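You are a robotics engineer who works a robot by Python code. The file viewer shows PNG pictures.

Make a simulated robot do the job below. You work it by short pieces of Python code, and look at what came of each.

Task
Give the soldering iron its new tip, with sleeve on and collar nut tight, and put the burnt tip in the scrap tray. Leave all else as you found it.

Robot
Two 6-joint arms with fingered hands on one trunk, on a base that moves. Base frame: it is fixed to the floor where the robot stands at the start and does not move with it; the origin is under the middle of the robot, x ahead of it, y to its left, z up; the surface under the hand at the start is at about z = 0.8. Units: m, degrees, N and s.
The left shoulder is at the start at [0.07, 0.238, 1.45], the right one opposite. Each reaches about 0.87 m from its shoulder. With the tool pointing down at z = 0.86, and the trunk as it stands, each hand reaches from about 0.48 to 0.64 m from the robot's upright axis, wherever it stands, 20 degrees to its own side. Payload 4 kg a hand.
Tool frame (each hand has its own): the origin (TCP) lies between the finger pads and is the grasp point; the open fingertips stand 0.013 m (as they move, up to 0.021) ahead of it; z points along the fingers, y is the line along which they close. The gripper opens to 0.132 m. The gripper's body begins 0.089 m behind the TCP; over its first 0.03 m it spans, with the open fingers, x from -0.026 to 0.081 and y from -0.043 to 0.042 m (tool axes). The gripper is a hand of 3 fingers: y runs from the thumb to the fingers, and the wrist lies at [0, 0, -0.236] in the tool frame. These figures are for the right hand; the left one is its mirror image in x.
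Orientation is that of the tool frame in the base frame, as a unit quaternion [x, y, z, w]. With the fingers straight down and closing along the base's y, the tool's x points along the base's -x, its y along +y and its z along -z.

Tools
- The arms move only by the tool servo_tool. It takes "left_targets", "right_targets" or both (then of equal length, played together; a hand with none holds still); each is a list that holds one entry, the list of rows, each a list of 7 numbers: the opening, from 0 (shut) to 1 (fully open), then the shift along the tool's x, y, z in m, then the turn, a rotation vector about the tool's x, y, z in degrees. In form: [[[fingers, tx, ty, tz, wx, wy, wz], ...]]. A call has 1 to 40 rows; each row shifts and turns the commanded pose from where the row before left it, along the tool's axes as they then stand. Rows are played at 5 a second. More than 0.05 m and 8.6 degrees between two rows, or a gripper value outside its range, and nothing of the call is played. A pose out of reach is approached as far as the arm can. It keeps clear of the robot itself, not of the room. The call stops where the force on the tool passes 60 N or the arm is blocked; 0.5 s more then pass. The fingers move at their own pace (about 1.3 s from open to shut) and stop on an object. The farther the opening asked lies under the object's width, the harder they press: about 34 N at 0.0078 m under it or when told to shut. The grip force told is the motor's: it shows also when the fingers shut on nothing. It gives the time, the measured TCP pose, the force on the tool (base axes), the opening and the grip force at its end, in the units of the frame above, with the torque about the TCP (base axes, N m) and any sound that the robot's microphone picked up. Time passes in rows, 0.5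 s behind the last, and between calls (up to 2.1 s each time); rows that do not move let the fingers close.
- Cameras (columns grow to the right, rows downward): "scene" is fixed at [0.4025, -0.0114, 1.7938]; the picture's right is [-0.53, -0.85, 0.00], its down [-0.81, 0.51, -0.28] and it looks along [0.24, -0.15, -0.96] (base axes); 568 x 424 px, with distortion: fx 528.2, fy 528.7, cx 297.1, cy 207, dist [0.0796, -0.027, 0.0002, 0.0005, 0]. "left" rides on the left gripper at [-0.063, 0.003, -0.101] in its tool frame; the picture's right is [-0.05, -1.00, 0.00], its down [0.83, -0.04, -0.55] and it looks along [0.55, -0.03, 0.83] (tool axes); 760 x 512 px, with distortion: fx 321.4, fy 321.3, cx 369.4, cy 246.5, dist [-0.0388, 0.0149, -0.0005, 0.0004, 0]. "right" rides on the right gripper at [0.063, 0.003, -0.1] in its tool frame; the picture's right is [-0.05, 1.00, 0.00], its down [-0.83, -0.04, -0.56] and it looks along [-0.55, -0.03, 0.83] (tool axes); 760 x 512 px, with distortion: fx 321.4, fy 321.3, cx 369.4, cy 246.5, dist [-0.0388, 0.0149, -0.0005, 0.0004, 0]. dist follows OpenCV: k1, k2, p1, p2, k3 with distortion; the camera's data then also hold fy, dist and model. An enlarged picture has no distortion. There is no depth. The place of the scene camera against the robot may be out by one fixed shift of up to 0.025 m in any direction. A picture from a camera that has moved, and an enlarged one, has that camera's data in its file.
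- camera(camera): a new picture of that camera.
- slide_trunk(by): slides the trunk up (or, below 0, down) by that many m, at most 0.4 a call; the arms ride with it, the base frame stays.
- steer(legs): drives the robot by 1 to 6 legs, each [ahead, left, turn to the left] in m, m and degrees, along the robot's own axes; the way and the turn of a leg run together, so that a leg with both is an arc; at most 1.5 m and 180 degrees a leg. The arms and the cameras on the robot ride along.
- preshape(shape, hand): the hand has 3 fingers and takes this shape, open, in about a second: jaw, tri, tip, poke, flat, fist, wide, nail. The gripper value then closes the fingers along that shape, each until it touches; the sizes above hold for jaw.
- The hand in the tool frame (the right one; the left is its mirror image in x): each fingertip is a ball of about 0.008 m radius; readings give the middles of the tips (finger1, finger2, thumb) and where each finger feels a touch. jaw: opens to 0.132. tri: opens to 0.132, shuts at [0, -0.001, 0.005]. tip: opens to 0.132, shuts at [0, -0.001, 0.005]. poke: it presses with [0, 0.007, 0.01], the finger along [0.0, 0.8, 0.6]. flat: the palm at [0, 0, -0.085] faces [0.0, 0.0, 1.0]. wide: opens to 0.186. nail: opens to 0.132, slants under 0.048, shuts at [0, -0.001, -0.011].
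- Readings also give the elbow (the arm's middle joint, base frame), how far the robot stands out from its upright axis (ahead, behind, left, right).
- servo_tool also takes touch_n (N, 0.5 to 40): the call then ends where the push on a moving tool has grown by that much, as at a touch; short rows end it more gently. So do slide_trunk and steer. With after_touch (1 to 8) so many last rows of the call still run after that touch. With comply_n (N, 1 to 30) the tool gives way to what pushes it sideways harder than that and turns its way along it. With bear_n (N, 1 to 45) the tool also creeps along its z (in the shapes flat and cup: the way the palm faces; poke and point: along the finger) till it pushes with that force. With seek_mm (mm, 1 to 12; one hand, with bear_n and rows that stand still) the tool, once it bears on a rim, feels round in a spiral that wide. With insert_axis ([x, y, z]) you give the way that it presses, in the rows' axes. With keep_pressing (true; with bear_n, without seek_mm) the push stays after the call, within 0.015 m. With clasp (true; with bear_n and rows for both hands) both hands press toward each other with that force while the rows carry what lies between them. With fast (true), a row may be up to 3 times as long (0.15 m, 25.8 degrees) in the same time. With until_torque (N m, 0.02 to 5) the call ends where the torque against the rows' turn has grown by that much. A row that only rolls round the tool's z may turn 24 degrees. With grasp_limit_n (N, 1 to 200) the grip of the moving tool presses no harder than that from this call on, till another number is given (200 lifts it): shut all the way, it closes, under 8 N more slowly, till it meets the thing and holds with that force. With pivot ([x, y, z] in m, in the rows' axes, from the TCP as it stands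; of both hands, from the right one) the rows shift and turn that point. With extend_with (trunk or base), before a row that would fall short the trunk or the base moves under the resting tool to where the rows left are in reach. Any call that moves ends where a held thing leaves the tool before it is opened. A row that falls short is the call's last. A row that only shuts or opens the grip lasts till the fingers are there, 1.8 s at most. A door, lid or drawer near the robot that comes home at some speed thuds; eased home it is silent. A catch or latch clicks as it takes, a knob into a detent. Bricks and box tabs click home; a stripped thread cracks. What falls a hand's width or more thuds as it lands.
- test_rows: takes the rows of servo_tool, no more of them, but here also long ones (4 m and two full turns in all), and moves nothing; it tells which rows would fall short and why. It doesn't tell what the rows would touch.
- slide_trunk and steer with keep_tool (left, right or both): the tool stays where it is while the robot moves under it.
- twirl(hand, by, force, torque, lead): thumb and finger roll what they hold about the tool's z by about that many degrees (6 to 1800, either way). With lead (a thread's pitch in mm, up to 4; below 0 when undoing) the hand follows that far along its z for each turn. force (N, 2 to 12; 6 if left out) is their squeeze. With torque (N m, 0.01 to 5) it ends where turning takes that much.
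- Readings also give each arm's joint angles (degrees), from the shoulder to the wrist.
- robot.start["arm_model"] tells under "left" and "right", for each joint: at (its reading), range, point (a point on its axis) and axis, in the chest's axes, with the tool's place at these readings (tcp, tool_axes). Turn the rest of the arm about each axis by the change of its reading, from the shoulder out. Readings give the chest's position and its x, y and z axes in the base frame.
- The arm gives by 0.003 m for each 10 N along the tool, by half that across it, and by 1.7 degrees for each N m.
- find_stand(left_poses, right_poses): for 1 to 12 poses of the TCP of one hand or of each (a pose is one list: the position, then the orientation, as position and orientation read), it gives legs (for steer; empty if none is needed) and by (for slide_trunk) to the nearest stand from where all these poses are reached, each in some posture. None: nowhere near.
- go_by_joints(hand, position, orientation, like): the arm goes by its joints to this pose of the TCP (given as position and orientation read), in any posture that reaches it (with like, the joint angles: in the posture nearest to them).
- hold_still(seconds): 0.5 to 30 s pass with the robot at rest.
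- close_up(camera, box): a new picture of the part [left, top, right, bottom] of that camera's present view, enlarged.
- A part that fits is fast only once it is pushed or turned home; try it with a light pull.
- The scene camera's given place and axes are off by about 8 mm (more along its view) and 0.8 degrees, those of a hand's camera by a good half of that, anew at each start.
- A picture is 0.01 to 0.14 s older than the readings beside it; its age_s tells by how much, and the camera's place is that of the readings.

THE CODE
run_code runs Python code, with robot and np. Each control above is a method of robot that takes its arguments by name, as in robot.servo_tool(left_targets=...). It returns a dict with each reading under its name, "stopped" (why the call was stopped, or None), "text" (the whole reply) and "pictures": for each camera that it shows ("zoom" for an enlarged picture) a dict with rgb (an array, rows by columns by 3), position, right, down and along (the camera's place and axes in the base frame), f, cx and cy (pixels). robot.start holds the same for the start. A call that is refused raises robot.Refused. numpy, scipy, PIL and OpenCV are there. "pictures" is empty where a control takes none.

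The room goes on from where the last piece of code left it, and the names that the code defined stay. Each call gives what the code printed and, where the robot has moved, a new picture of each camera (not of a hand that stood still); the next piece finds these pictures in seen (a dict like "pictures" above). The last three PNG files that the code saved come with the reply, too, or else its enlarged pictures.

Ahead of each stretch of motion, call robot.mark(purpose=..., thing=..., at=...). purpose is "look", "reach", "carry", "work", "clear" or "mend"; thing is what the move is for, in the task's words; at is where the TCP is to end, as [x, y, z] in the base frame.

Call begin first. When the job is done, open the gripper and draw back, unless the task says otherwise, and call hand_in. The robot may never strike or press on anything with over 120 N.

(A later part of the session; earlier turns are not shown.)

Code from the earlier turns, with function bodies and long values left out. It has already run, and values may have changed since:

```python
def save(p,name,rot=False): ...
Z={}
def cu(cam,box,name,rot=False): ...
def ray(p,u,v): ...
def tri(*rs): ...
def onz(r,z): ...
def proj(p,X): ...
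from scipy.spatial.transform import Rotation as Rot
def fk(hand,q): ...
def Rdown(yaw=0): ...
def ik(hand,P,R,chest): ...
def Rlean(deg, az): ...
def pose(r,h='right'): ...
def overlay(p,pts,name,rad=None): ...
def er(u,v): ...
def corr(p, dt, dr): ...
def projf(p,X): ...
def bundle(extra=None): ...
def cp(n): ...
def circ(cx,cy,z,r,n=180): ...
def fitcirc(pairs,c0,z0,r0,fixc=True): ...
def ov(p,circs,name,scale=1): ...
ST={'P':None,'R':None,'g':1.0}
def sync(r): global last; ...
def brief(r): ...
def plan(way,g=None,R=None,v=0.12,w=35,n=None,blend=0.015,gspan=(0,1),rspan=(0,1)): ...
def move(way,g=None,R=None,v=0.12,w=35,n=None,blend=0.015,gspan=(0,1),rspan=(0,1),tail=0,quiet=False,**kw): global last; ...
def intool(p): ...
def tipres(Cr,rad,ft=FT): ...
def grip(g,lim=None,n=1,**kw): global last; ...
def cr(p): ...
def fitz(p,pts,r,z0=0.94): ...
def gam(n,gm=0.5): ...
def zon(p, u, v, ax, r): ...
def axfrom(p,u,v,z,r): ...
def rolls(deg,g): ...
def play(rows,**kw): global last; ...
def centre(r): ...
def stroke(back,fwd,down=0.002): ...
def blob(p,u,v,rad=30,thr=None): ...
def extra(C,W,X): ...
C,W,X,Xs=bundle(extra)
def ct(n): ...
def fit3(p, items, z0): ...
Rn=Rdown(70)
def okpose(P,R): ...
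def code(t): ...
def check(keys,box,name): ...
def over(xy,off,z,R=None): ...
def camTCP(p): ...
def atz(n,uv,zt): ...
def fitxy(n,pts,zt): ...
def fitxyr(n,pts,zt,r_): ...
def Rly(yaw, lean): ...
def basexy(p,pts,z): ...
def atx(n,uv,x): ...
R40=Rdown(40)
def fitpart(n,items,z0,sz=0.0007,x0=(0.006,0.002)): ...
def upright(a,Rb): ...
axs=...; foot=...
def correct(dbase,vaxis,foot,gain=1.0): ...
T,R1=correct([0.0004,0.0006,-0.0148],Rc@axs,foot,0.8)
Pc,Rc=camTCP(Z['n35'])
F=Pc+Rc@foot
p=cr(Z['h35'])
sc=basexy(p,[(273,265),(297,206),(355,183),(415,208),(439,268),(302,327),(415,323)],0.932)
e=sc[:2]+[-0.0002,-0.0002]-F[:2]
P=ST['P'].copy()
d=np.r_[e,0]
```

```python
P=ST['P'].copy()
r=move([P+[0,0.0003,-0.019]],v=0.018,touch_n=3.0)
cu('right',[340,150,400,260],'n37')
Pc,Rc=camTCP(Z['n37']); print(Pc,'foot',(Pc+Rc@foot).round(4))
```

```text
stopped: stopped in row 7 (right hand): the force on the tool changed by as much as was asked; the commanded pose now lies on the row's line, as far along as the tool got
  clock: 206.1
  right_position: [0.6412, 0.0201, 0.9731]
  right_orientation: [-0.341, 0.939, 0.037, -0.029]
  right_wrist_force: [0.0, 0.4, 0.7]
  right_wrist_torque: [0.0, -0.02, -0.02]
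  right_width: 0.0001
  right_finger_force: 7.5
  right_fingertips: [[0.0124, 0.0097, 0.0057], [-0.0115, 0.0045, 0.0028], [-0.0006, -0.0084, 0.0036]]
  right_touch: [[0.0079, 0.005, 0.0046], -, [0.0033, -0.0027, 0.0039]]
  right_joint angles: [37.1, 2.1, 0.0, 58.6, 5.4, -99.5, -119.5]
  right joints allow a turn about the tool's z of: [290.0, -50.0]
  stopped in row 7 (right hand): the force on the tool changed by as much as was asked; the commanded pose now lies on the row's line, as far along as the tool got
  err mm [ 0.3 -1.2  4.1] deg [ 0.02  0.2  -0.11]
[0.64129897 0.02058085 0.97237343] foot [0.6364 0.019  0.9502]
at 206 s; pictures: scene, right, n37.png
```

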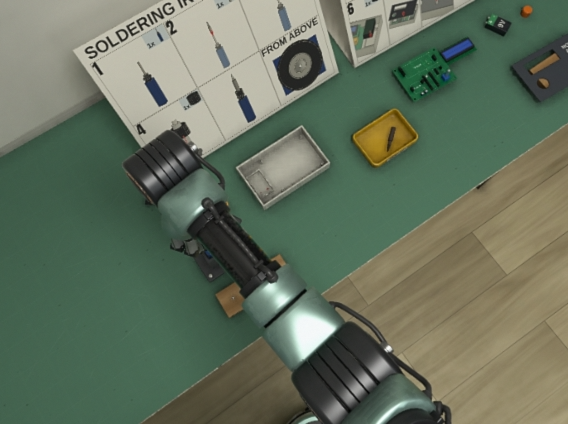

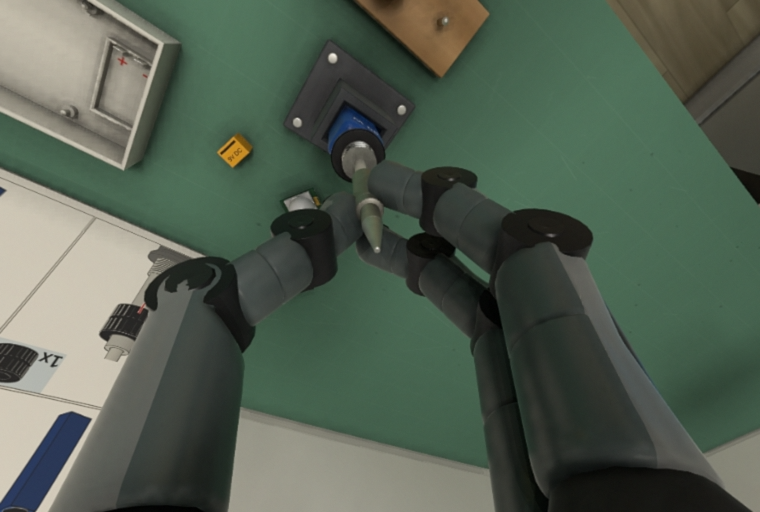

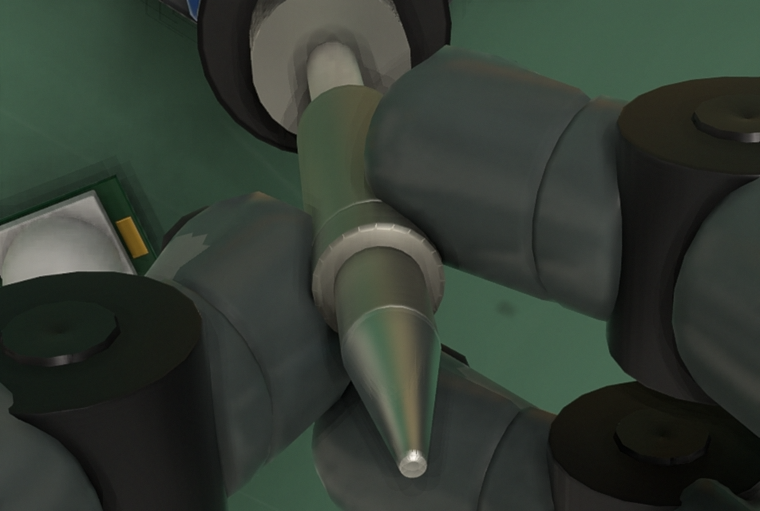

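```python
robot.mark(purpose='clear',thing='new tip',at=[0.61,-0.006,0.985])
r=grip(0.25)
cu('right',[325,125,405,275],'n38')
Pc,Rc=camTCP(Z['n38']); p=cr(Z['n38'])
T=over(X['peg3'][:2]+[0.001,0],[-0.0004,0.004],0.8525); print(T)
robot.mark(purpose='reach',thing='sleeve',at=[float(t) for t in T])
P=ST['P'].copy(); xt=R40[:,0]
way=[P+xt*0.05+[0,0,0.012],[T[0]+0.005,T[1]+0.004,0.95],[T[0],T[1],0.888]]
bl=[0.015,0.04]
rows=plan(way,g=0.22,R=Rn,v=0.10,blend=bl,rspan=(0.25,0.9),gspan=(0.4,0.8))[0]; t=robot.test_rows(right_targets=[rows])['text']; print(len(rows),t)
if 'every row' in t:
    r=move(way,g=0.22,R=Rn,v=0.10,blend=bl,rspan=(0.25,0.9),gspan=(0.4,0.8),tail=1)
    cu('right',[325,100,405,250],'s39')
```

```text
stopped: None
  clock: 207.6
  right_position: [0.6411, 0.02, 0.9726]
  right_orientation: [-0.341, 0.939, 0.037, -0.029]
  right_wrist_force: [0.6, 0.4, -0.6]
  right_mean force: [-0.2, -0.02, 0.56]
  right_wrist_torque: [0.01, -0.01, 0.0]
  right_width: 0.0327
  right_finger_force: 0.0
  right_fingertips: [[0.0119, 0.0233, 0.005], [-0.0116, 0.0243, 0.0052], [-0.0001, -0.0264, 0.0032]]
  right_joint angles: [37.0, 2.1, 0.0, 58.6, 5.4, -99.5, -119.5]
  right joints allow a turn about the tool's z of: [290.0, -50.0]
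[ 0.55319726 -0.0584872   0.8525    ]
12 every row is in reach
right fingertips at the last pose, as now bent (base frame): [[0.526, -0.062, 0.883], [0.534, -0.039, 0.883], [0.577, -0.068, 0.884]]
stopped: None
  clock: 210.3
  right_position: [0.5524, -0.0582, 0.8875]
  right_orientation: [-0.574, 0.819, 0.001, -0.001]
  right_wrist_force: [0.9, -0.5, -0.6]
  right_wrist_torque: [0.01, 0.01, 0.0]
  right_width: 0.0294
  right_finger_force: 0.0
  right_fingertips: [[0.0119, 0.0226, 0.0053], [-0.0124, 0.0221, 0.0056], [-0.0001, -0.0238, 0.004]]
  right_joint angles: [13.1, 9.1, 0.0, 78.6, 8.9, -91.8, -150.8]
  right joints allow a turn about the tool's z of: [320.0, -20.0]
  err mm [-0.8  0.3 -0.5] deg [0.03 0.16 0.05]
at 210 s; pictures: scene, right, n38.png, s39.png
```

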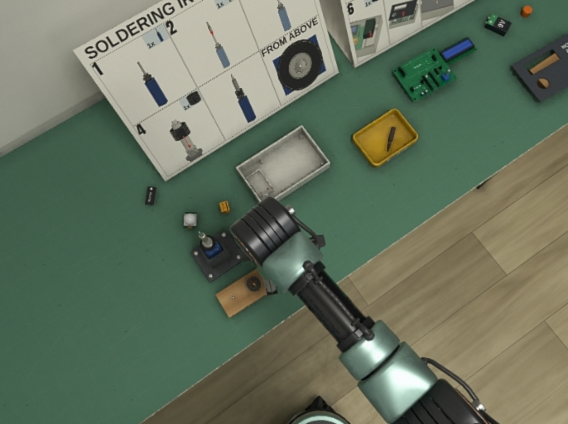

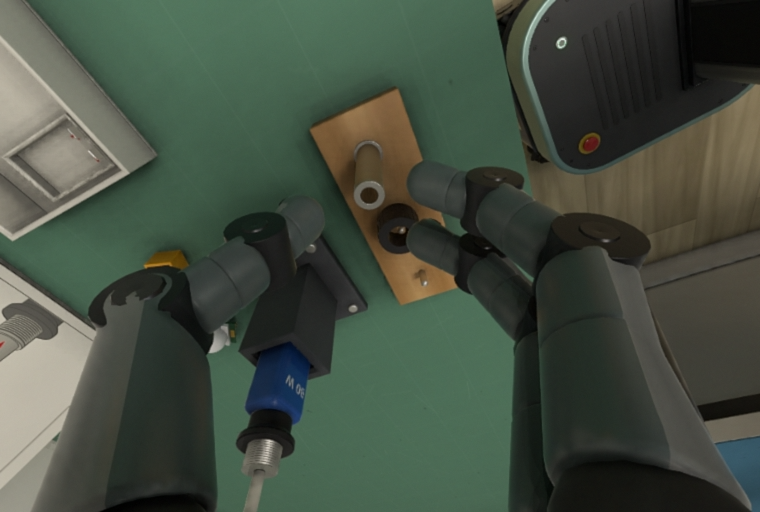

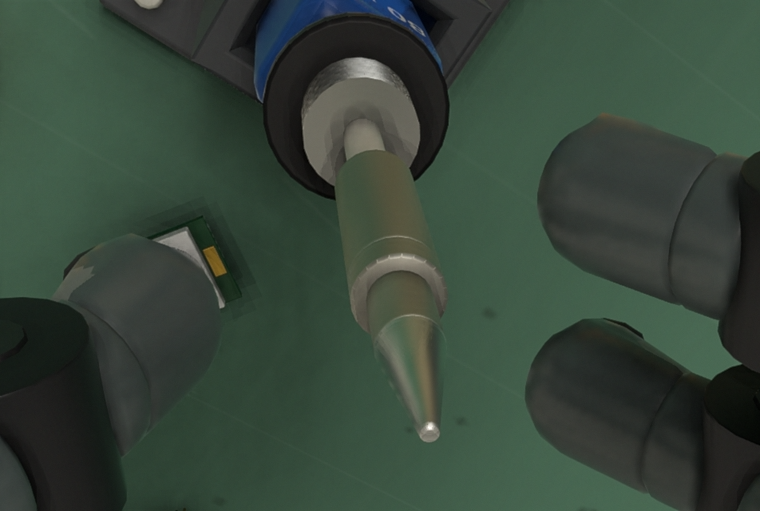

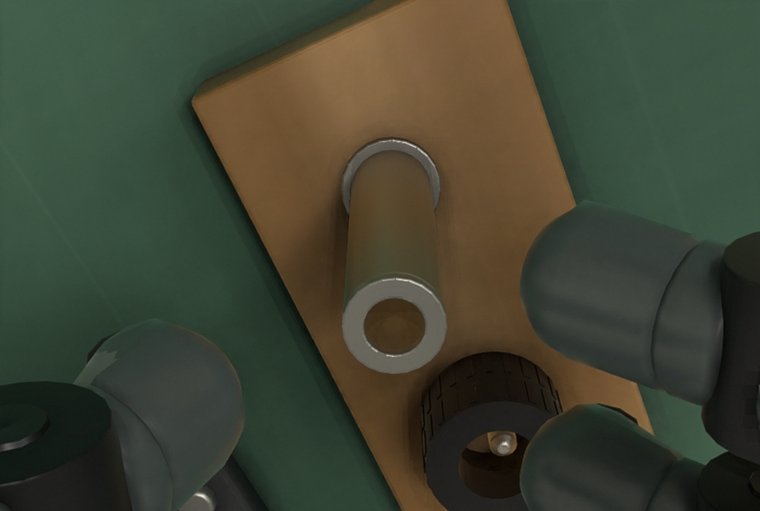

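```python
Pc,Rc=camTCP(Z['s39']); print(Pc)
a1=fitxy('s39',[(342,326),(357,291),(394,278),(432,291),(447,326),(358,361),(394,374),(432,361)],Pc[2]-0.8683); print('top',a1)
a2_=fitxy('s39',[(341,186),(355,153),(390,140),(426,153),(440,186)],Pc[2]-0.819); print('flange',a2_)
m=(a1[0][:2]+a2_[0][:2])/2e3
d=Rn@np.r_[m-[-0.0007,0.0042],0]; print(m,d)
P=ST['P'].copy()
r=move([P+d+[0,0,-0.008],np.r_[(P+d)[:2],0.8525]],v=0.05,blend=0.003,tail=2)
cu('right',[335,125,415,275],'s40')
```

```text
[ 0.55288261 -0.06030016  0.88779944]
top (array([-2.55,  2.09,  6.56]), np.float64(0.09))
flange (array([-1.62,  1.87,  8.  ]), np.float64(0.13))
[-0.002085  0.00198 ] [0.00255982 0.00054219 0.        ]
stopped: None
  clock: 211.9
  right_position: [0.5556, -0.0585, 0.8526]
  right_orientation: [-0.574, 0.819, 0.002, 0.0]
  right_wrist_force: [0.3, 0.5, 0.0]
  right_mean force: [0.03, -0.01, -0.47]
  right_wrist_torque: [0.02, 0.0, -0.01]
  right_width: 0.0294
  right_finger_force: 0.1
  right_fingertips: [[0.0119, 0.0226, 0.0053], [-0.0124, 0.0221, 0.0056], [-0.0001, -0.0238, 0.004]]
  right_joint angles: [14.5, 8.2, 0.0, 70.5, 8.1, -85.1, -151.7]
  right joints allow a turn about the tool's z of: [320.0, -20.0]
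  err mm [-0.2 -0.6  0.1] deg [0.19 0.13 0.05]
at 212 s; pictures: scene, right, s40.png
```

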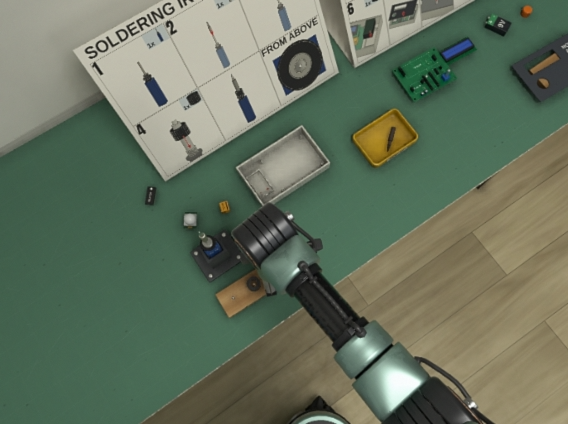

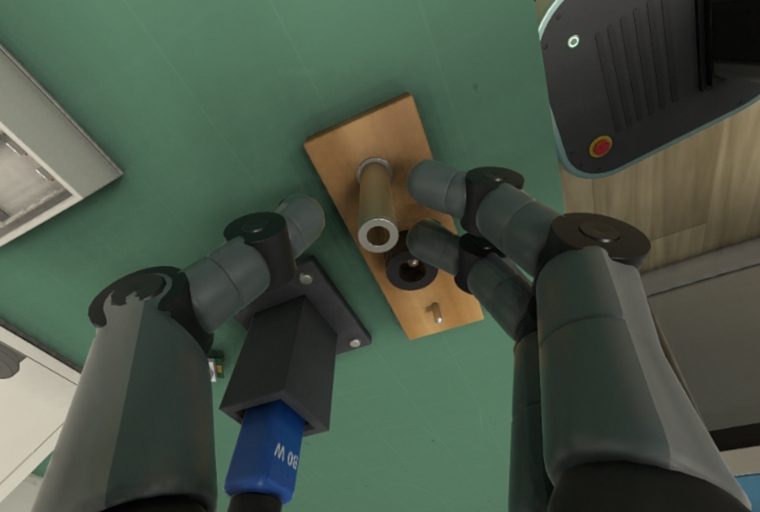

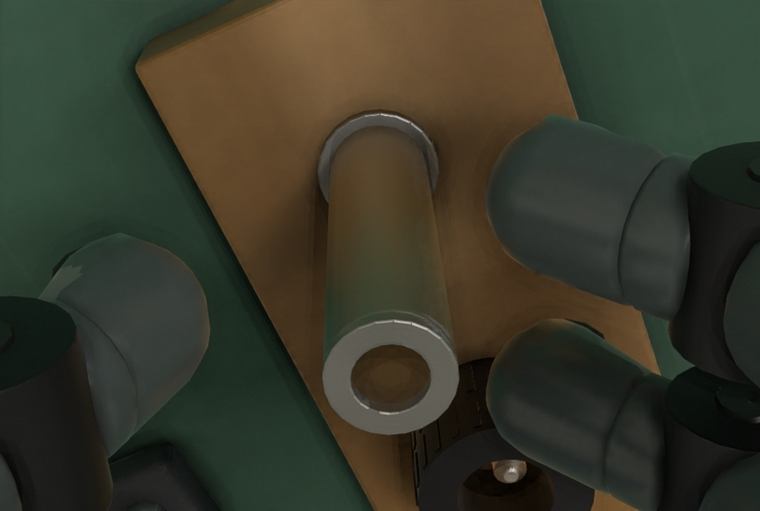

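```python
Pc,Rc=camTCP(Z['s40']); print(Pc,Rc[:,2])
TOP=[(323,377),(342,335),(390,321),(440,335),(459,376),(343,418),(391,434),(440,417)]; HOLE=[(351,377),(362,353),(390,344),(419,353),(431,377),(391,410)]
FL=[(318,170),(334,131),(377,114),(421,130),(438,169)]
a1=fitxy('s40',TOP,Pc[2]-0.8683); print('top',a1, fitxy('s40',HOLE,Pc[2]-0.8683))
a2_=fitxy('s40',FL,Pc[2]-0.819); print('flange',a2_)
m=(0.6*a1[0][:2]+0.4*a2_[0][:2])/1e3; dd=m-[-0.0006,0.0043]; print(dd)
r=play([[0.22,float(dd[0]),float(dd[1]),0,0,0,0],[0,0,0,0,0,0,0],[0,0,0,0,0,0,0],[0,0,0,0,0,0,0]],grasp_limit_n=4)
print(centre(r))
cu('right',[335,125,415,275],'s41')
```

```text
[ 0.55601218 -0.05885386  0.85270881] [-0.00135232  0.00205164 -0.99999698]
top (array([-0.44,  4.84,  6.54]), np.float64(0.2)) (array([-0.29,  4.81,  3.8 ]), np.float64(0.08))
flange (array([0.68, 4.66, 7.98]), np.float64(0.09))
[0.000608 0.000468]
stopped: None
  clock: 213.9
  right_position: [0.5551, -0.0587, 0.8525]
  right_orientation: [-0.574, 0.819, 0.002, 0.0]
  right_wrist_force: [0.3, -0.2, -0.3]
  right_mean force: [-0.46, 0.06, 0.47]
  right_wrist_torque: [-0.01, 0.03, 0.0]
  right_width: 0.0014
  right_finger_force: 3.6
  right_fingertips: [[0.0119, 0.0084, 0.0045], [-0.0111, 0.0118, 0.005], [-0.0002, -0.0082, 0.0038]]
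  right_touch: [[0.0055, 0.0071, 0.005], [-0.0056, 0.0093, 0.0049], [-0.0012, 0.0001, 0.0039]]
  right_joint angles: [14.3, 8.2, 0.0, 70.7, 8.1, -85.1, -151.7]
  right joints allow a turn about the tool's z of: [320.0, -20.0]
  err mm [-0.  -0.3  0. ] deg [0.19 0.13 0.05]
(array([-0.00040434,  0.00465889]), np.float64(0.012860508876706454))
at 214 s; pictures: scene, right, s41.png
```

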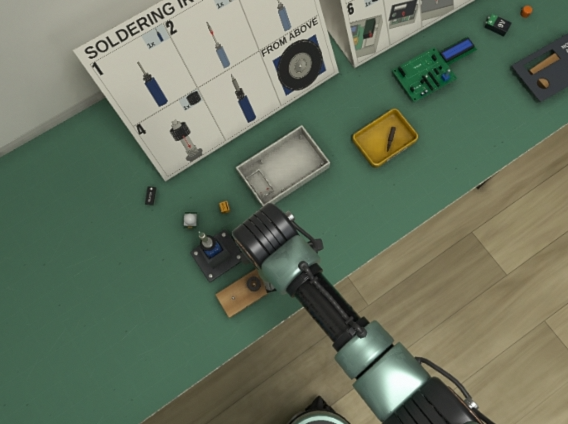

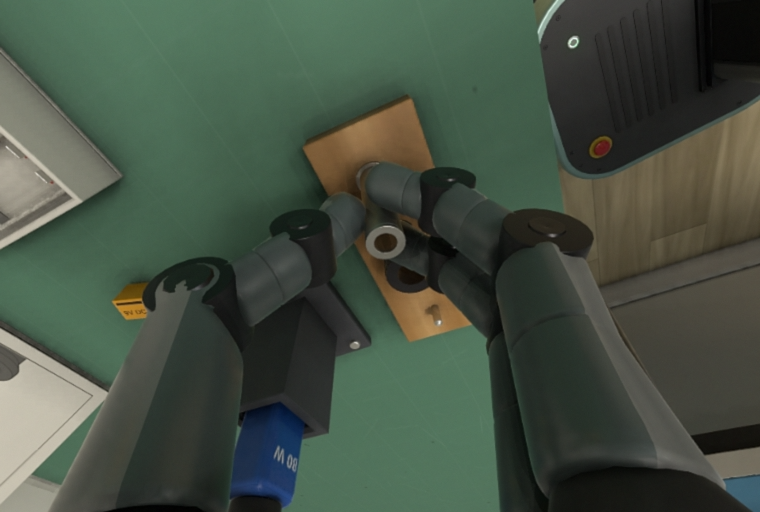

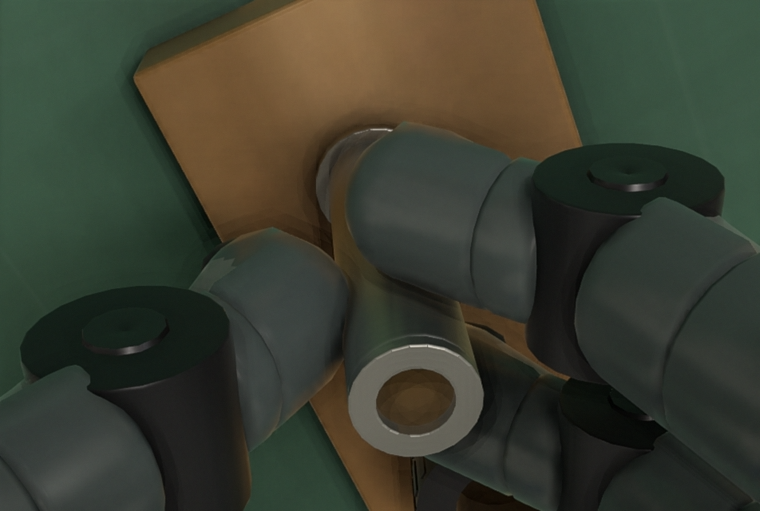

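```python
def sleevefit(n,FL,TOP,HOLE): 
    f_,a=fitpart(n,[(0.002,0.008,FL),(0.053,0.0064,TOP),(0.053,0.00372,HOLE)],0.0357,x0=(0,0.004)); return f_,a
rf,ra=sleevefit('s40',FL,TOP,HOLE)
sf,sa=sleevefit('s41',[(316,185),(332,146),(375,129),(326,216)],[(348,401),(367,360),(415,345),(465,360),(484,400),(368,442),(416,458),(465,441)],[(376,401),(387,377),(415,368),(444,377),(456,401),(416,434)])
sab=ra-Rc.T@np.array([0,0,1.0]); sab[2]=0; print('bias',sab)
sa=sa-sab; sa/=np.linalg.norm(sa)
Ru=upright(sa,Rn)
TT=np.array([0.6361,0.0187,1.0057])
T=TT+[0,0,0.010]-Ru@sf; print(T)
robot.mark(purpose='carry',thing='sleeve',at=[float(t) for t in T+[0,0,-0.084]])
P=ST['P'].copy()
way=[[P[0],P[1],0.96],[0.60,-0.02,1.056],[T[0]-0.006,T[1]-0.006,T[2]+0.004],list(T)]
bl=[0.05,0.03,0.004]
rows=plan(way,R=Ru,v=0.09,blend=bl,rspan=(0.1,0.9))[0]; t=robot.test_rows(right_targets=[rows])['text']; print(len(rows),t)
```

```text
foot [ 0.68  4.66 35.61] tilt deg x,y [0.1 0.2] rms 0.61
foot [-0.65  4.34 34.14] tilt deg x,y [-0.5  2.9] rms 1.16
bias [0.00321582 0.00080364 0.        ]
[0.6414135  0.01563061 1.04957146]
20 right hand would fall short: row 15 (row 15: joint 5 at its end (1 is at the shoulder); short by 0.015 m and 0.0 degrees; another posture of the arm reaches the last pose; with extend_with the robot looks for a place from which the rows are in reach)
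right fingertips at the last pose, as now bent (base frame): [[0.629, 0.007, 1.045], [0.633, 0.031, 1.046], [0.648, 0.013, 1.045]]
at 214 s; pictures: scene
```

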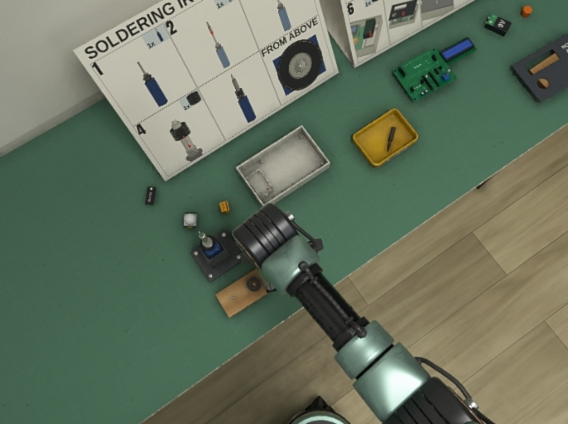

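```python
way=[[P[0],P[1],0.94],[0.632,-0.035,1.054],[T[0]-0.001,T[1]-0.008,T[2]+0.003],list(T)]
bl=[0.04,0.025,0.004]
rows=plan(way,R=Ru,v=0.09,blend=bl,rspan=(0.1,0.9))[0]; t=robot.test_rows(right_targets=[rows])['text']; print(len(rows),t)
if 'every row' in t:
    r=move(way,R=Ru,v=0.09,blend=bl,rspan=(0.1,0.9),tail=2)
    cu('right',[335,125,415,275],'s42'); cu('right',[330,95,410,185],'h42')
```

```text
20 every row is in reach
right fingertips at the last pose, as now bent (base frame): [[0.629, 0.007, 1.045], [0.633, 0.031, 1.045], [0.648, 0.013, 1.045]]
stopped: None
  clock: 218.4
  right_position: [0.6399, 0.0154, 1.0498]
  right_orientation: [-0.573, 0.819, 0.025, -0.011]
  right_wrist_force: [-0.7, -0.3, -0.3]
  right_mean force: [0.13, 0.16, -0.15]
  right_wrist_torque: [-0.02, 0.01, -0.01]
  right_width: 0.0015
  right_finger_force: 3.9
  right_fingertips: [[0.0119, 0.0084, 0.0045], [-0.0111, 0.0118, 0.005], [0.0002, -0.0063, 0.0041]]
  right_touch: [[0.0046, 0.0069, 0.0049], [-0.0053, 0.0084, 0.0058], [-0.0002, 0.0004, 0.0041]]
  right_joint angles: [37.5, 2.1, 0.0, 71.9, 4.0, -111.7, -148.9]
  right joints allow a turn about the tool's z of: [320.0, -20.0]
  err mm [-1.5 -0.2  0.2] deg [-0.02  0.22 -0.04]
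at 218 s; pictures: scene, right, s42.png, h42.png
```

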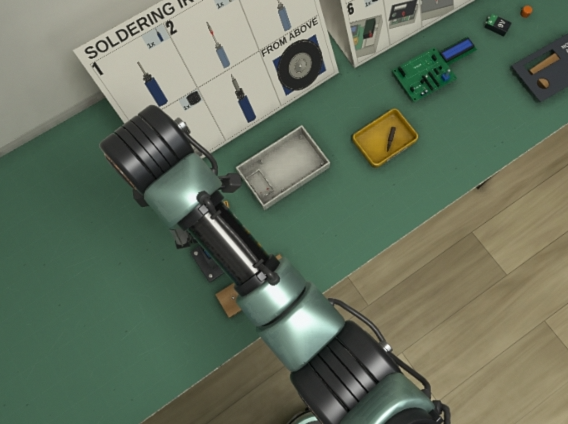

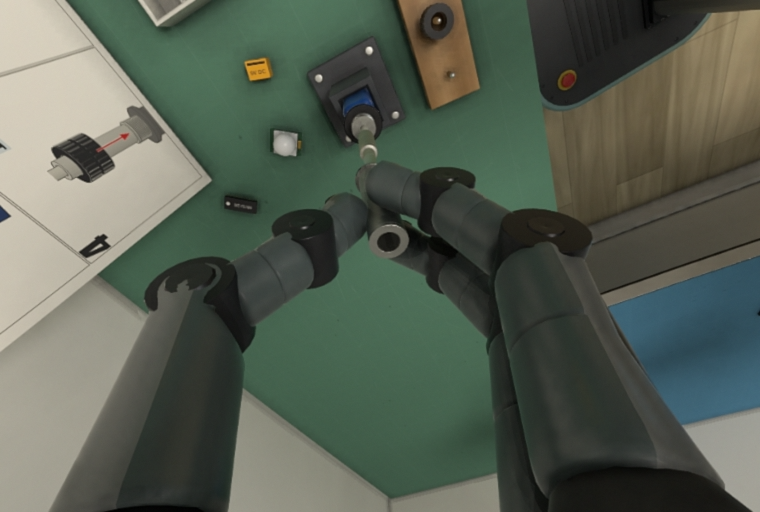

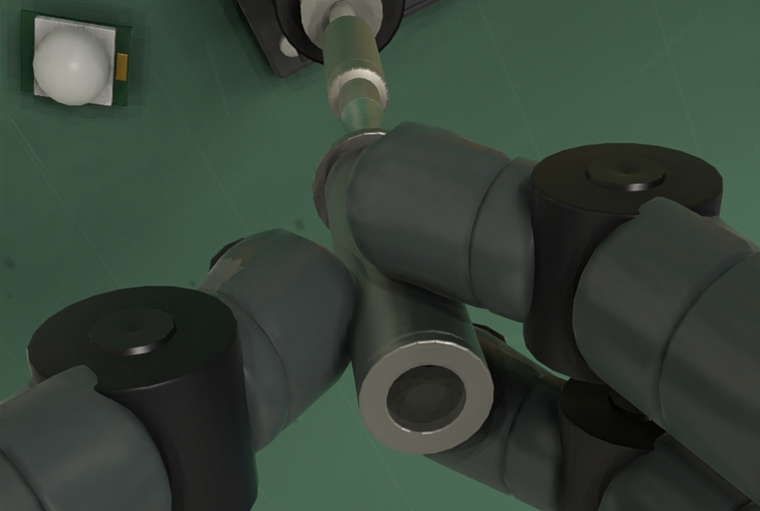

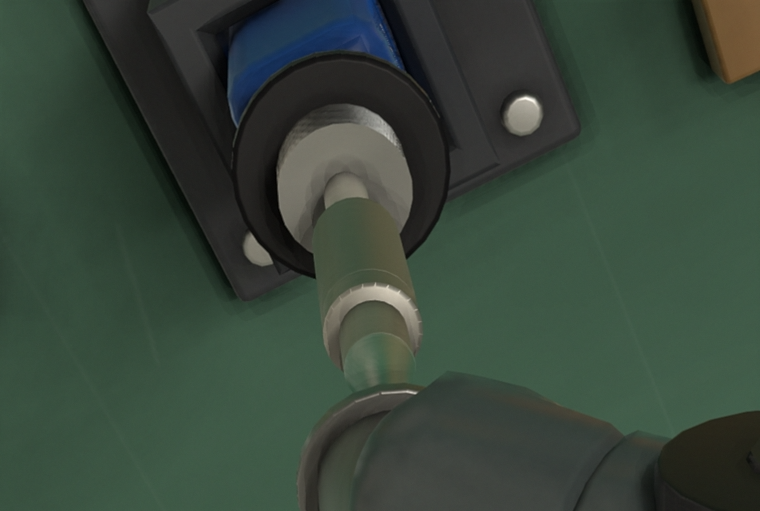

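```python
def sleevefit(n,FL,TOP,HOLE,z0=0.0352): 
    f_,a=fitpart(n,[(0.002,0.008,FL),(0.053,0.0064,TOP),(0.053,0.00372,HOLE)],z0,x0=(0,0.004)); a=a-sab; return f_,a/np.linalg.norm(a)
sf,sa=sleevefit('s42',[(314,188),(329,150),(372,132),(324,220)],[(358,397),(378,356),(426,341),(475,356),(494,396),(378,438),(426,453),(475,437)],[(387,397),(398,373),(426,365),(455,373),(466,397),(426,430)])
Pc,Rc=camTCP(Z['s42']); F=Pc+Rc@sf; print(Pc,'foot',F.round(4),'axis',Rc@sa)
p=cr(Z['h42'])
sh=basexy(p,[(323,331),(337,297),(372,284),(408,297),(423,331),(338,365)],0.9807); print('shoulder',sh)
sc=basexy(p,[(277,190),(296,142),(344,123),(393,142),(412,190),(297,237),(400,230)],0.932); print('stub',sc)
e=sh[:2]-F[:2]; print(e*1e3)
T,R1=correct([e[0],e[1],0.9855-F[2]],Rc@sa,sf,1.0)
robot.mark(purpose='work',thing='sleeve',at=[float(t) for t in T+[0,0,-0.054]])
r=move([np.r_[T[:2],ST['P'][2]-0.004],T],R=R1,rspan=(0,0.3),v=0.025,blend=0.002,tail=2,touch_n=2.0)
cu('right',[335,125,415,275],'s43'); cu('right',[330,105,410,195],'h43')
```

```text
foot [-1.17  3.95 34.42] tilt deg x,y [0.2 4.4] rms 1.14
[0.64042914 0.0143147  1.04852779] foot [0.6354 0.0177 1.0144] axis [-0.02311592 -0.00119423  0.99973208]
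shoulder [0.6351 0.0172 0.0048]
stub [0.6351 0.0166 0.0079]
[-0.34687587 -0.48338247]
stopped: None
  clock: 220.6
  right_position: [0.6419, 0.0159, 1.0204]
  right_orientation: [-0.572, 0.819, 0.032, -0.021]
  right_wrist_force: [-0.7, 0.4, -0.6]
  right_mean force: [0.17, -0.04, -0.38]
  right_wrist_torque: [-0.02, 0.0, 0.03]
  right_width: 0.0015
  right_finger_force: 4.0
  right_fingertips: [[0.0119, 0.0084, 0.0045], [-0.0111, 0.0118, 0.005], [0.0002, -0.0063, 0.0041]]
  right_touch: [[0.0052, 0.0078, 0.0053], [-0.0066, 0.0082, 0.0049], [-0.0018, -0.0001, 0.004]]
  right_joint angles: [37.4, 2.2, 0.0, 66.8, 4.3, -107.6, -149.2]
  right joints allow a turn about the tool's z of: [320.0, -20.0]
  err mm [ 0.   0.7 -0.2] deg [ 0.04  0.3  -0.11]
at 221 s; pictures: scene, right, s43.png, h43.png
```

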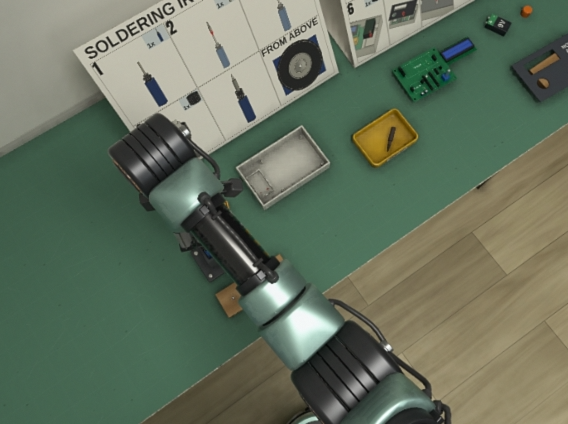

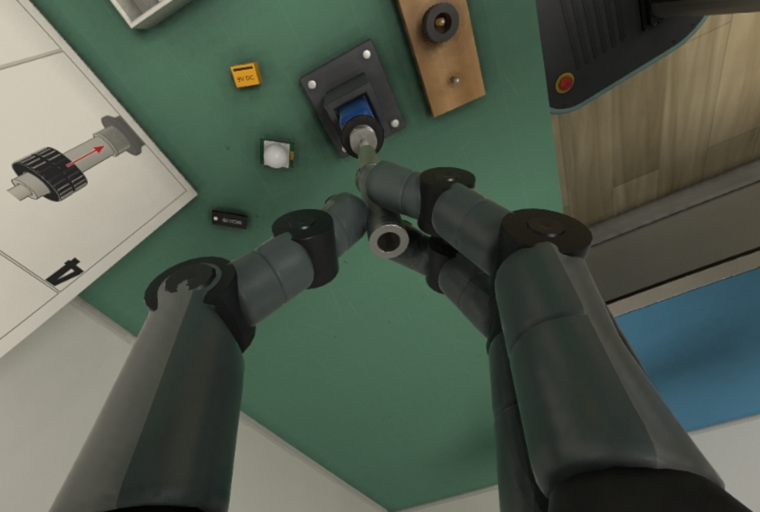

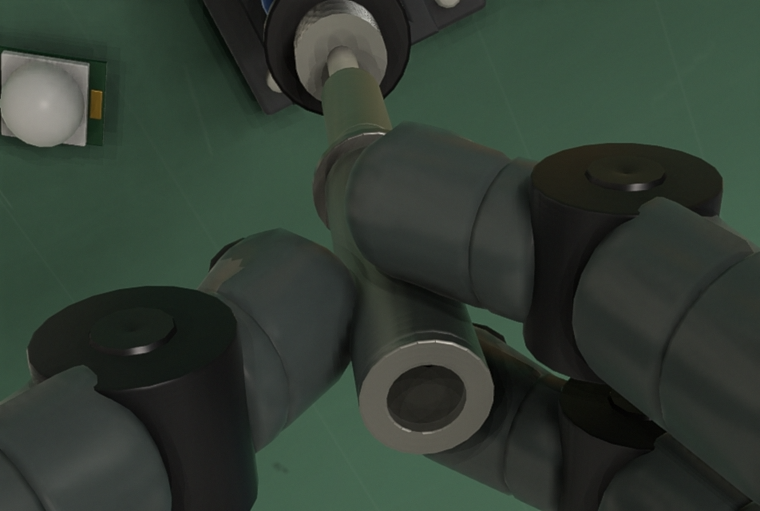

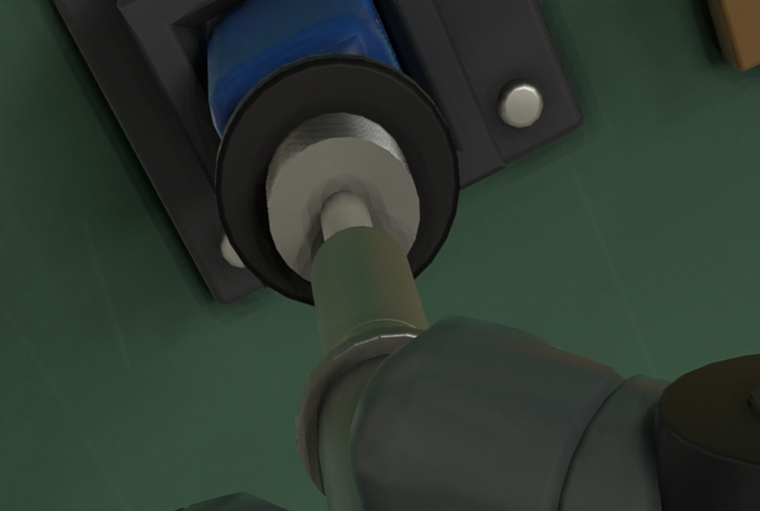

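```python
Pc,Rc=camTCP(Z['s43']); F=Pc+Rc@sf; print(Pc,'foot',F.round(4),'axis',Rc@sa)
p=cr(Z['h43'])
sc2=basexy(p,[(266,212),(288,158),(342,137),(398,158),(420,212),(288,265),(408,255)],0.932); print('stub',sc2)
sh2=sc2[:2]+(sh[:2]-sc[:2]); e=sh2-F[:2]; print(e*1e3)
# side check: tip body edges just under the flange
for uv in ((322,352),(427,328)): print(atz('h43',uv,0.045)*1e3)
print('foot tool',sf*1e3)
P=ST['P'].copy(); d=np.r_[e,0]
r=move([P+d+[0,0,-0.002],P+d+[0,0,-0.014]],v=0.012,blend=0.001,touch_n=1.5)
cu('right',[335,125,415,275],'s44')
```

```text
[0.64145837 0.0160238  1.01953278] foot [0.6358 0.0195 0.9855] axis [-0.00242052 -0.00431519  0.99998776]
stub [0.6361 0.0186 0.0081]
[ 0.32799213 -0.30109982]
[ 0.82362367 -2.14666935 45.        ]
[ 2.46221153  6.87678681 45.        ]
foot tool [-1.17094173  3.95010538 34.42032277]
stopped: None
  clock: 222.6
  right_position: [0.6411, 0.0154, 1.0068]
  right_orientation: [-0.572, 0.819, 0.032, -0.021]
  right_wrist_force: [-0.4, -0.1, -0.4]
  right_wrist_torque: [-0.01, 0.0, -0.01]
  right_width: 0.0015
  right_finger_force: 3.9
  right_fingertips: [[0.0119, 0.0084, 0.0045], [-0.0111, 0.0118, 0.005], [0.0002, -0.0063, 0.0041]]
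  right_touch: [[0.0051, 0.0068, 0.005], [-0.0061, 0.0091, 0.0048], [-0.0004, -0.0006, 0.0041]]
  right_joint angles: [37.1, 2.2, 0.0, 64.7, 4.3, -105.2, -149.4]
  right joints allow a turn about the tool's z of: [320.0, -20.0]
  err mm [-1.1  0.5  0.2] deg [ 0.04  0.3  -0.11]
at 223 s; pictures: scene, right, s44.png
```

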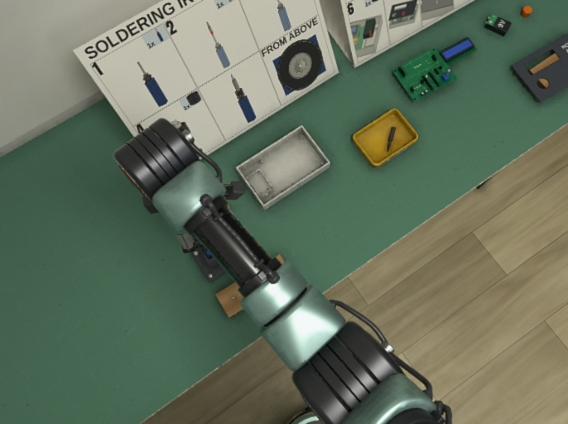

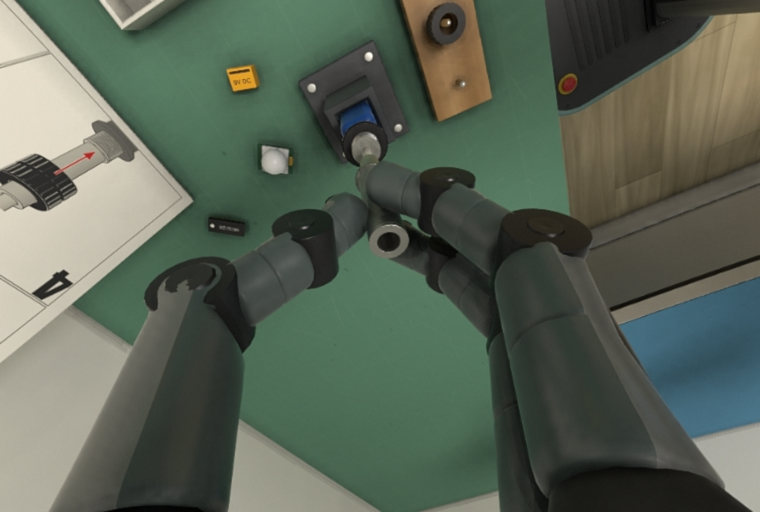

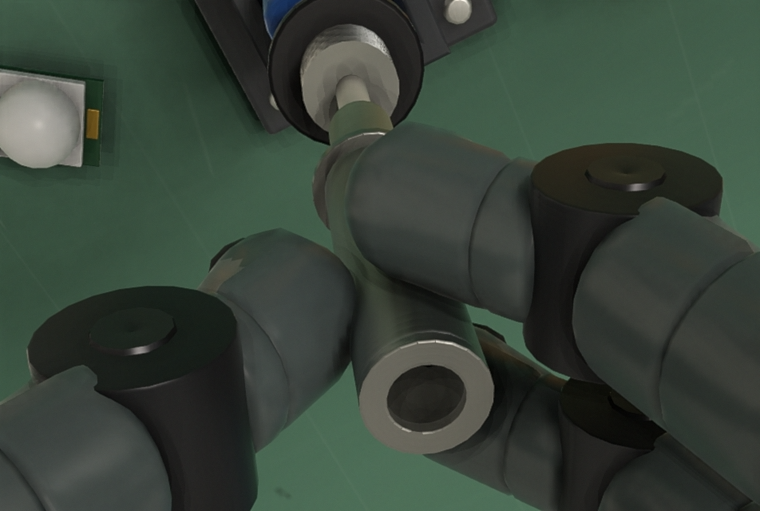

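```python
P=ST['P'].copy()
r=move([P+[0,0,-0.045]],v=0.03,touch_n=2.0)
cu('right',[335,135,415,295],'s45')
Pc,Rc=camTCP(Z['s45']); print(Pc,'foot',(Pc+Rc@sf).round(4))
```

```text
stopped: stopped in row 10 (right hand): the force on the tool changed by as much as was asked; the commanded pose now lies on the row's line, as far along as the tool got
  clock: 225.3
  right_position: [0.642, 0.0161, 0.9658]
  right_orientation: [-0.572, 0.819, 0.032, -0.021]
  right_wrist_force: [0.2, -0.2, 0.3]
  right_wrist_torque: [0.01, -0.03, 0.02]
  right_width: 0.0016
  right_finger_force: 3.7
  right_fingertips: [[0.0119, 0.0084, 0.0045], [-0.0111, 0.0118, 0.005], [-0.0003, -0.0071, 0.0023]]
  right_touch: [[0.0048, 0.0069, 0.0047], [-0.0067, 0.008, 0.0054], [-0.0023, 0.0, 0.0045]]
  right_joint angles: [36.7, 2.1, 0.0, 57.9, 4.1, -98.0, -149.8]
  right joints allow a turn about the tool's z of: [320.0, -20.0]
  stopped in row 10 (right hand): the force on the tool changed by as much as was asked; the commanded pose now lies on the row's line, as far along as the tool got
  err mm [-0.2  1.2  4.2] deg [ 0.04  0.3  -0.11]
[0.64278155 0.01510955 0.96386892] foot [0.6371 0.0185 0.9298]
at 225 s; pictures: scene, right, s45.png
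```

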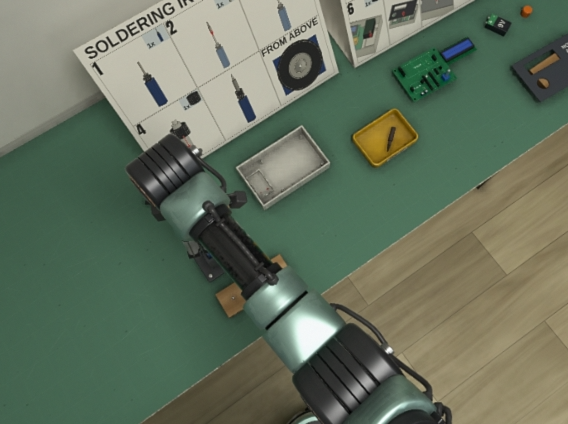

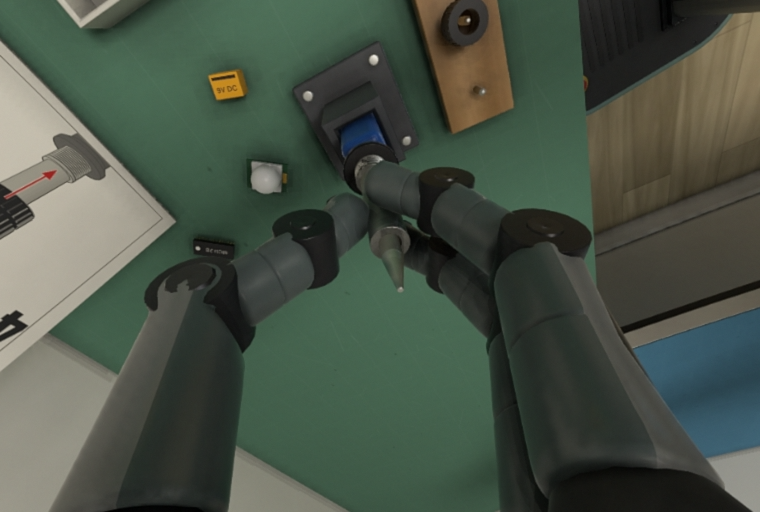

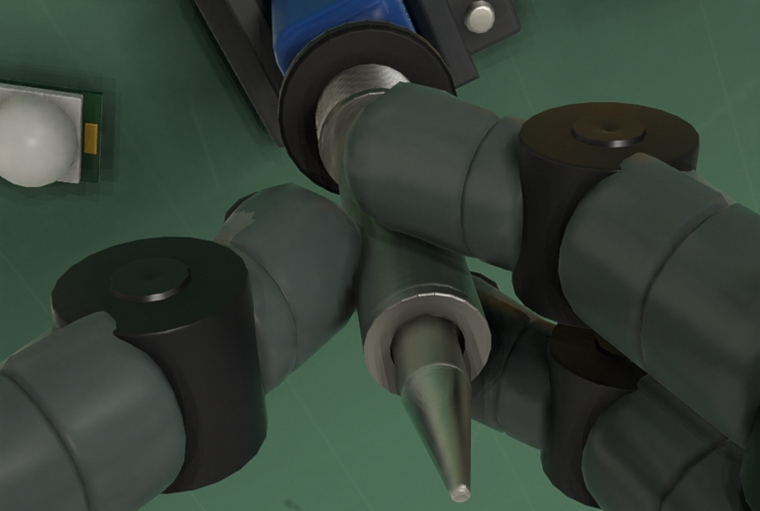

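```python
robot.mark(purpose='clear',thing='sleeve',at=[0.625,-0.027,0.975])
r=grip(0.3)
cu('right',[335,135,415,295],'s46')
p=cr(cu('right',[425,0,505,60],'nut46'))
save(Z['s46'],'s46.png')
T=over([0.5495,-0.0105],[0.0,0.0015],0.8327); print(T)
robot.mark(purpose='reach',thing='collar nut',at=[float(t) for t in T])
P=ST['P'].copy(); xt=Rn[:,0]
way=[P+xt*0.048+[0,0,0.01],[T[0]+0.008,T[1]-0.006,0.95],[T[0],T[1],0.858]]
bl=[0.015,0.04]
rows=plan(way,R=Rn,v=0.10,blend=bl,rspan=(0.2,0.9))[0]; t=robot.test_rows(right_targets=[rows])['text']; print(len(rows),t)
if 'every row' in t:
    r=move(way,R=Rn,v=0.10,blend=bl,rspan=(0.2,0.9),tail=1)
    cu('right',[325,100,405,250],'k47')
```

```text
stopped: None
  clock: 226.7
  right_position: [0.6418, 0.016, 0.9656]
  right_orientation: [-0.572, 0.819, 0.032, -0.021]
  right_wrist_force: [-0.9, 0.4, 0.2]
  right_mean force: [-0.07, -0.09, 0.22]
  right_wrist_torque: [0.02, 0.03, -0.02]
  right_width: 0.0416
  right_finger_force: 0.0
  right_fingertips: [[0.0123, 0.0284, 0.0054], [-0.0119, 0.0289, 0.0048], [0.0005, -0.029, 0.004]]
  right_joint angles: [36.6, 2.1, 0.0, 57.9, 4.0, -98.0, -149.8]
  right joints allow a turn about the tool's z of: [320.0, -20.0]
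[ 0.55090954 -0.01101303  0.8327    ]
14 every row is in reach
right fingertips at the last pose, as now bent (base frame): [[0.52, -0.014, 0.852], [0.528, 0.009, 0.852], [0.578, -0.022, 0.853]]
stopped: None
  clock: 230.1
  right_position: [0.551, -0.013, 0.8572]
  right_orientation: [-0.575, 0.818, 0.001, 0.001]
  right_wrist_force: [-0.8, -0.3, 0.6]
  right_wrist_torque: [0.0, 0.01, 0.01]
  right_width: 0.0408
  right_finger_force: 0.1
  right_fingertips: [[0.0123, 0.0284, 0.0054], [-0.0115, 0.0281, 0.0052], [0.0005, -0.029, 0.004]]
  right_joint angles: [14.7, 2.5, 0.0, 71.8, 2.5, -86.3, -150.0]
  right joints allow a turn about the tool's z of: [320.0, -20.0]
  err mm [ 0.1 -2.  -0.8] deg [ 0.16 -0.03  0.21]
at 230 s; pictures: scene, right, nut46.png, s46.png, k47.png
```

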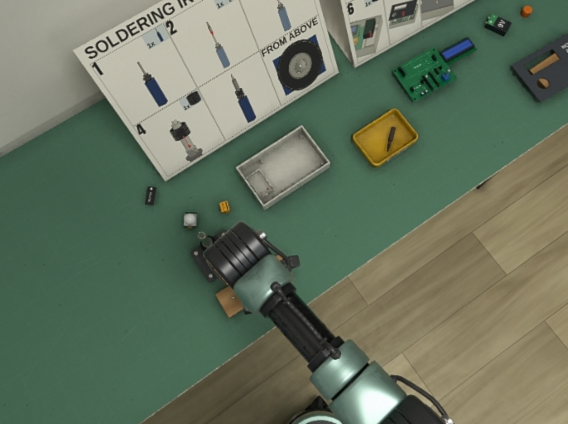

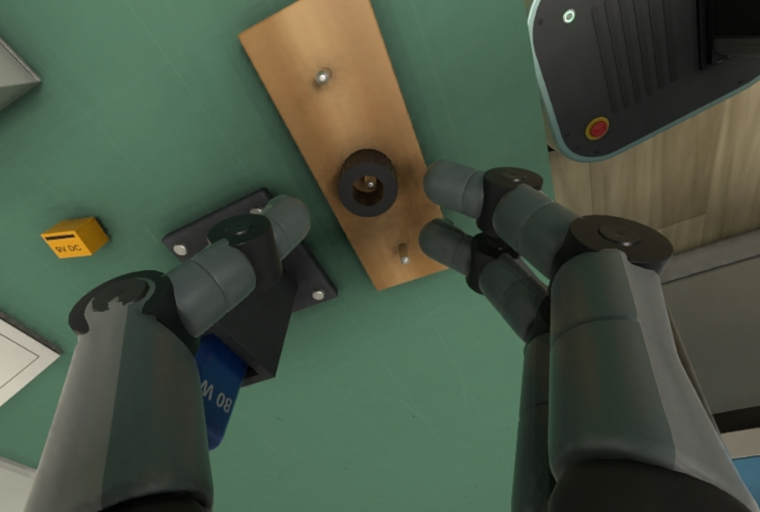

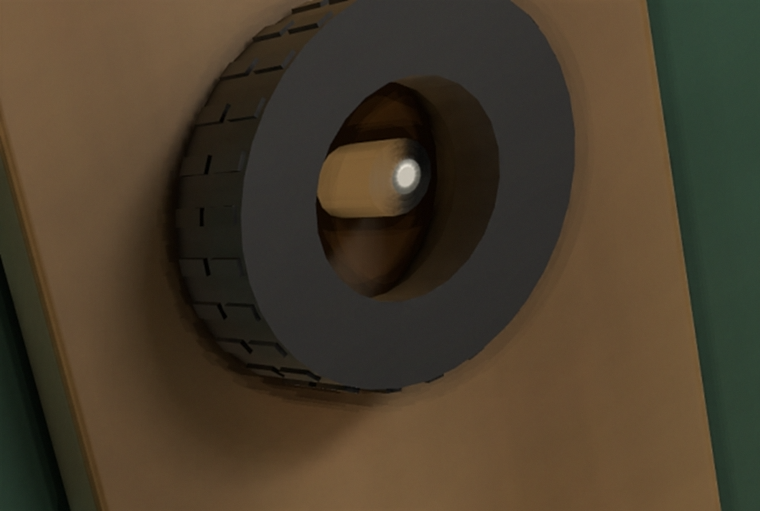

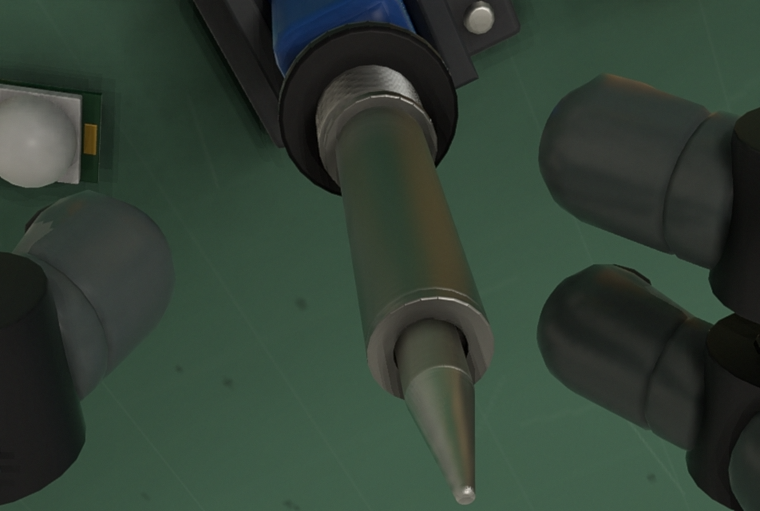

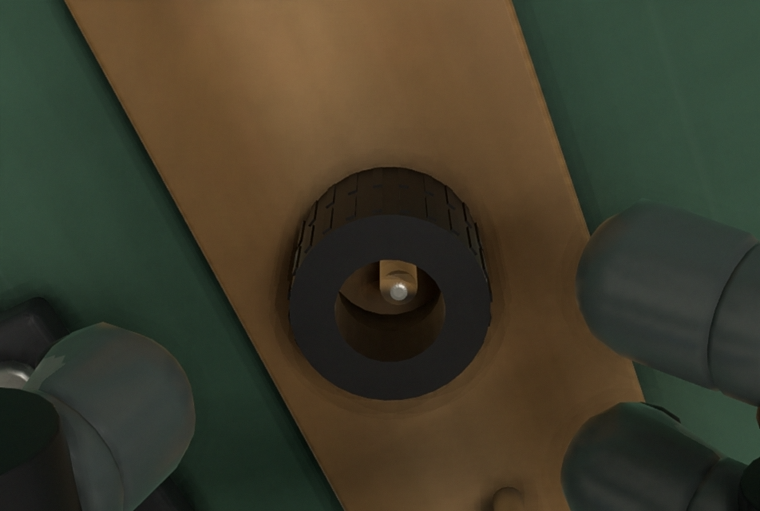

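```python
Pc,Rc=camTCP(Z['k47']); print(Pc)
a1=fitxy('k47',[(288,305),(318,238),(388,214),(460,238),(491,303),(320,373),(390,400),(462,372)],Pc[2]-0.8355); print('top',a1)
a2_=fitxy('k47',[(334,310),(350,273),(389,259),(429,273),(445,309),(351,347),(390,362),(429,346)],Pc[2]-0.8355); print('hole',a2_)
print('bottom',fitxyr('k47',[(303,215),(335,181),(386,167),(440,181),(473,213)],Pc[2]-0.817,0.0126))
m=(a1[0][:2]+a2_[0][:2])/2e3
d=Rn@np.r_[m-[-0.0003,0.0013],0]; print(m,d)
P=ST['P'].copy()
r=move([P+d+[0,0,-0.007],np.r_[(P+d)[:2],0.8335]],g=0.26,v=0.05,blend=0.003,tail=1,quiet=True)
cu('right',[325,125,405,275],'k48')
r=grip(0.0,lim=8,n=3); print(centre(r))
cu('right',[325,125,405,275],'k49')
```

```text
[ 0.55119197 -0.0124948   0.8567181 ]
top (array([-1.12,  1.56, 12.61]), np.float64(0.2))
hole (array([-1.19,  1.53,  6.94]), np.float64(0.07))
bottom (array([-1.22,  1.44]), np.float64(0.39))
[-0.001155  0.001545] [6.22025305e-05 8.87232126e-04 0.00000000e+00]
  err mm [ 0.3 -1.8 -0.2] deg [ 0.16 -0.03  0.21]
stopped: None
  clock: 233.1
  right_position: [0.5512, -0.0118, 0.8335]
  right_orientation: [-0.575, 0.818, 0.001, 0.001]
  right_wrist_force: [-0.5, -0.2, -0.6]
  right_mean force: [-0.1, -0.23, 0.13]
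  right_wrist_torque: [-0.03, 0.0, -0.01]
  right_width: 0.0188
  right_finger_force: 5.7
  right_fingertips: [[0.0116, 0.0159, 0.0045], [-0.0122, 0.0159, 0.0066], [-0.0003, -0.0181, 0.0044]]
  right_touch: [[0.0091, 0.0105, 0.0043], [-0.0074, 0.0111, 0.0049], [-0.0011, -0.0108, 0.0037]]
  right_joint angles: [15.7, 2.2, 0.0, 65.9, 2.3, -81.5, -150.2]
  right joints allow a turn about the tool's z of: [320.0, -20.0]
(array([-0.0003   ,  0.0009825]), np.float64(0.019082500000000002))
at 233 s; pictures: scene, right, k48.png, k49.png
```

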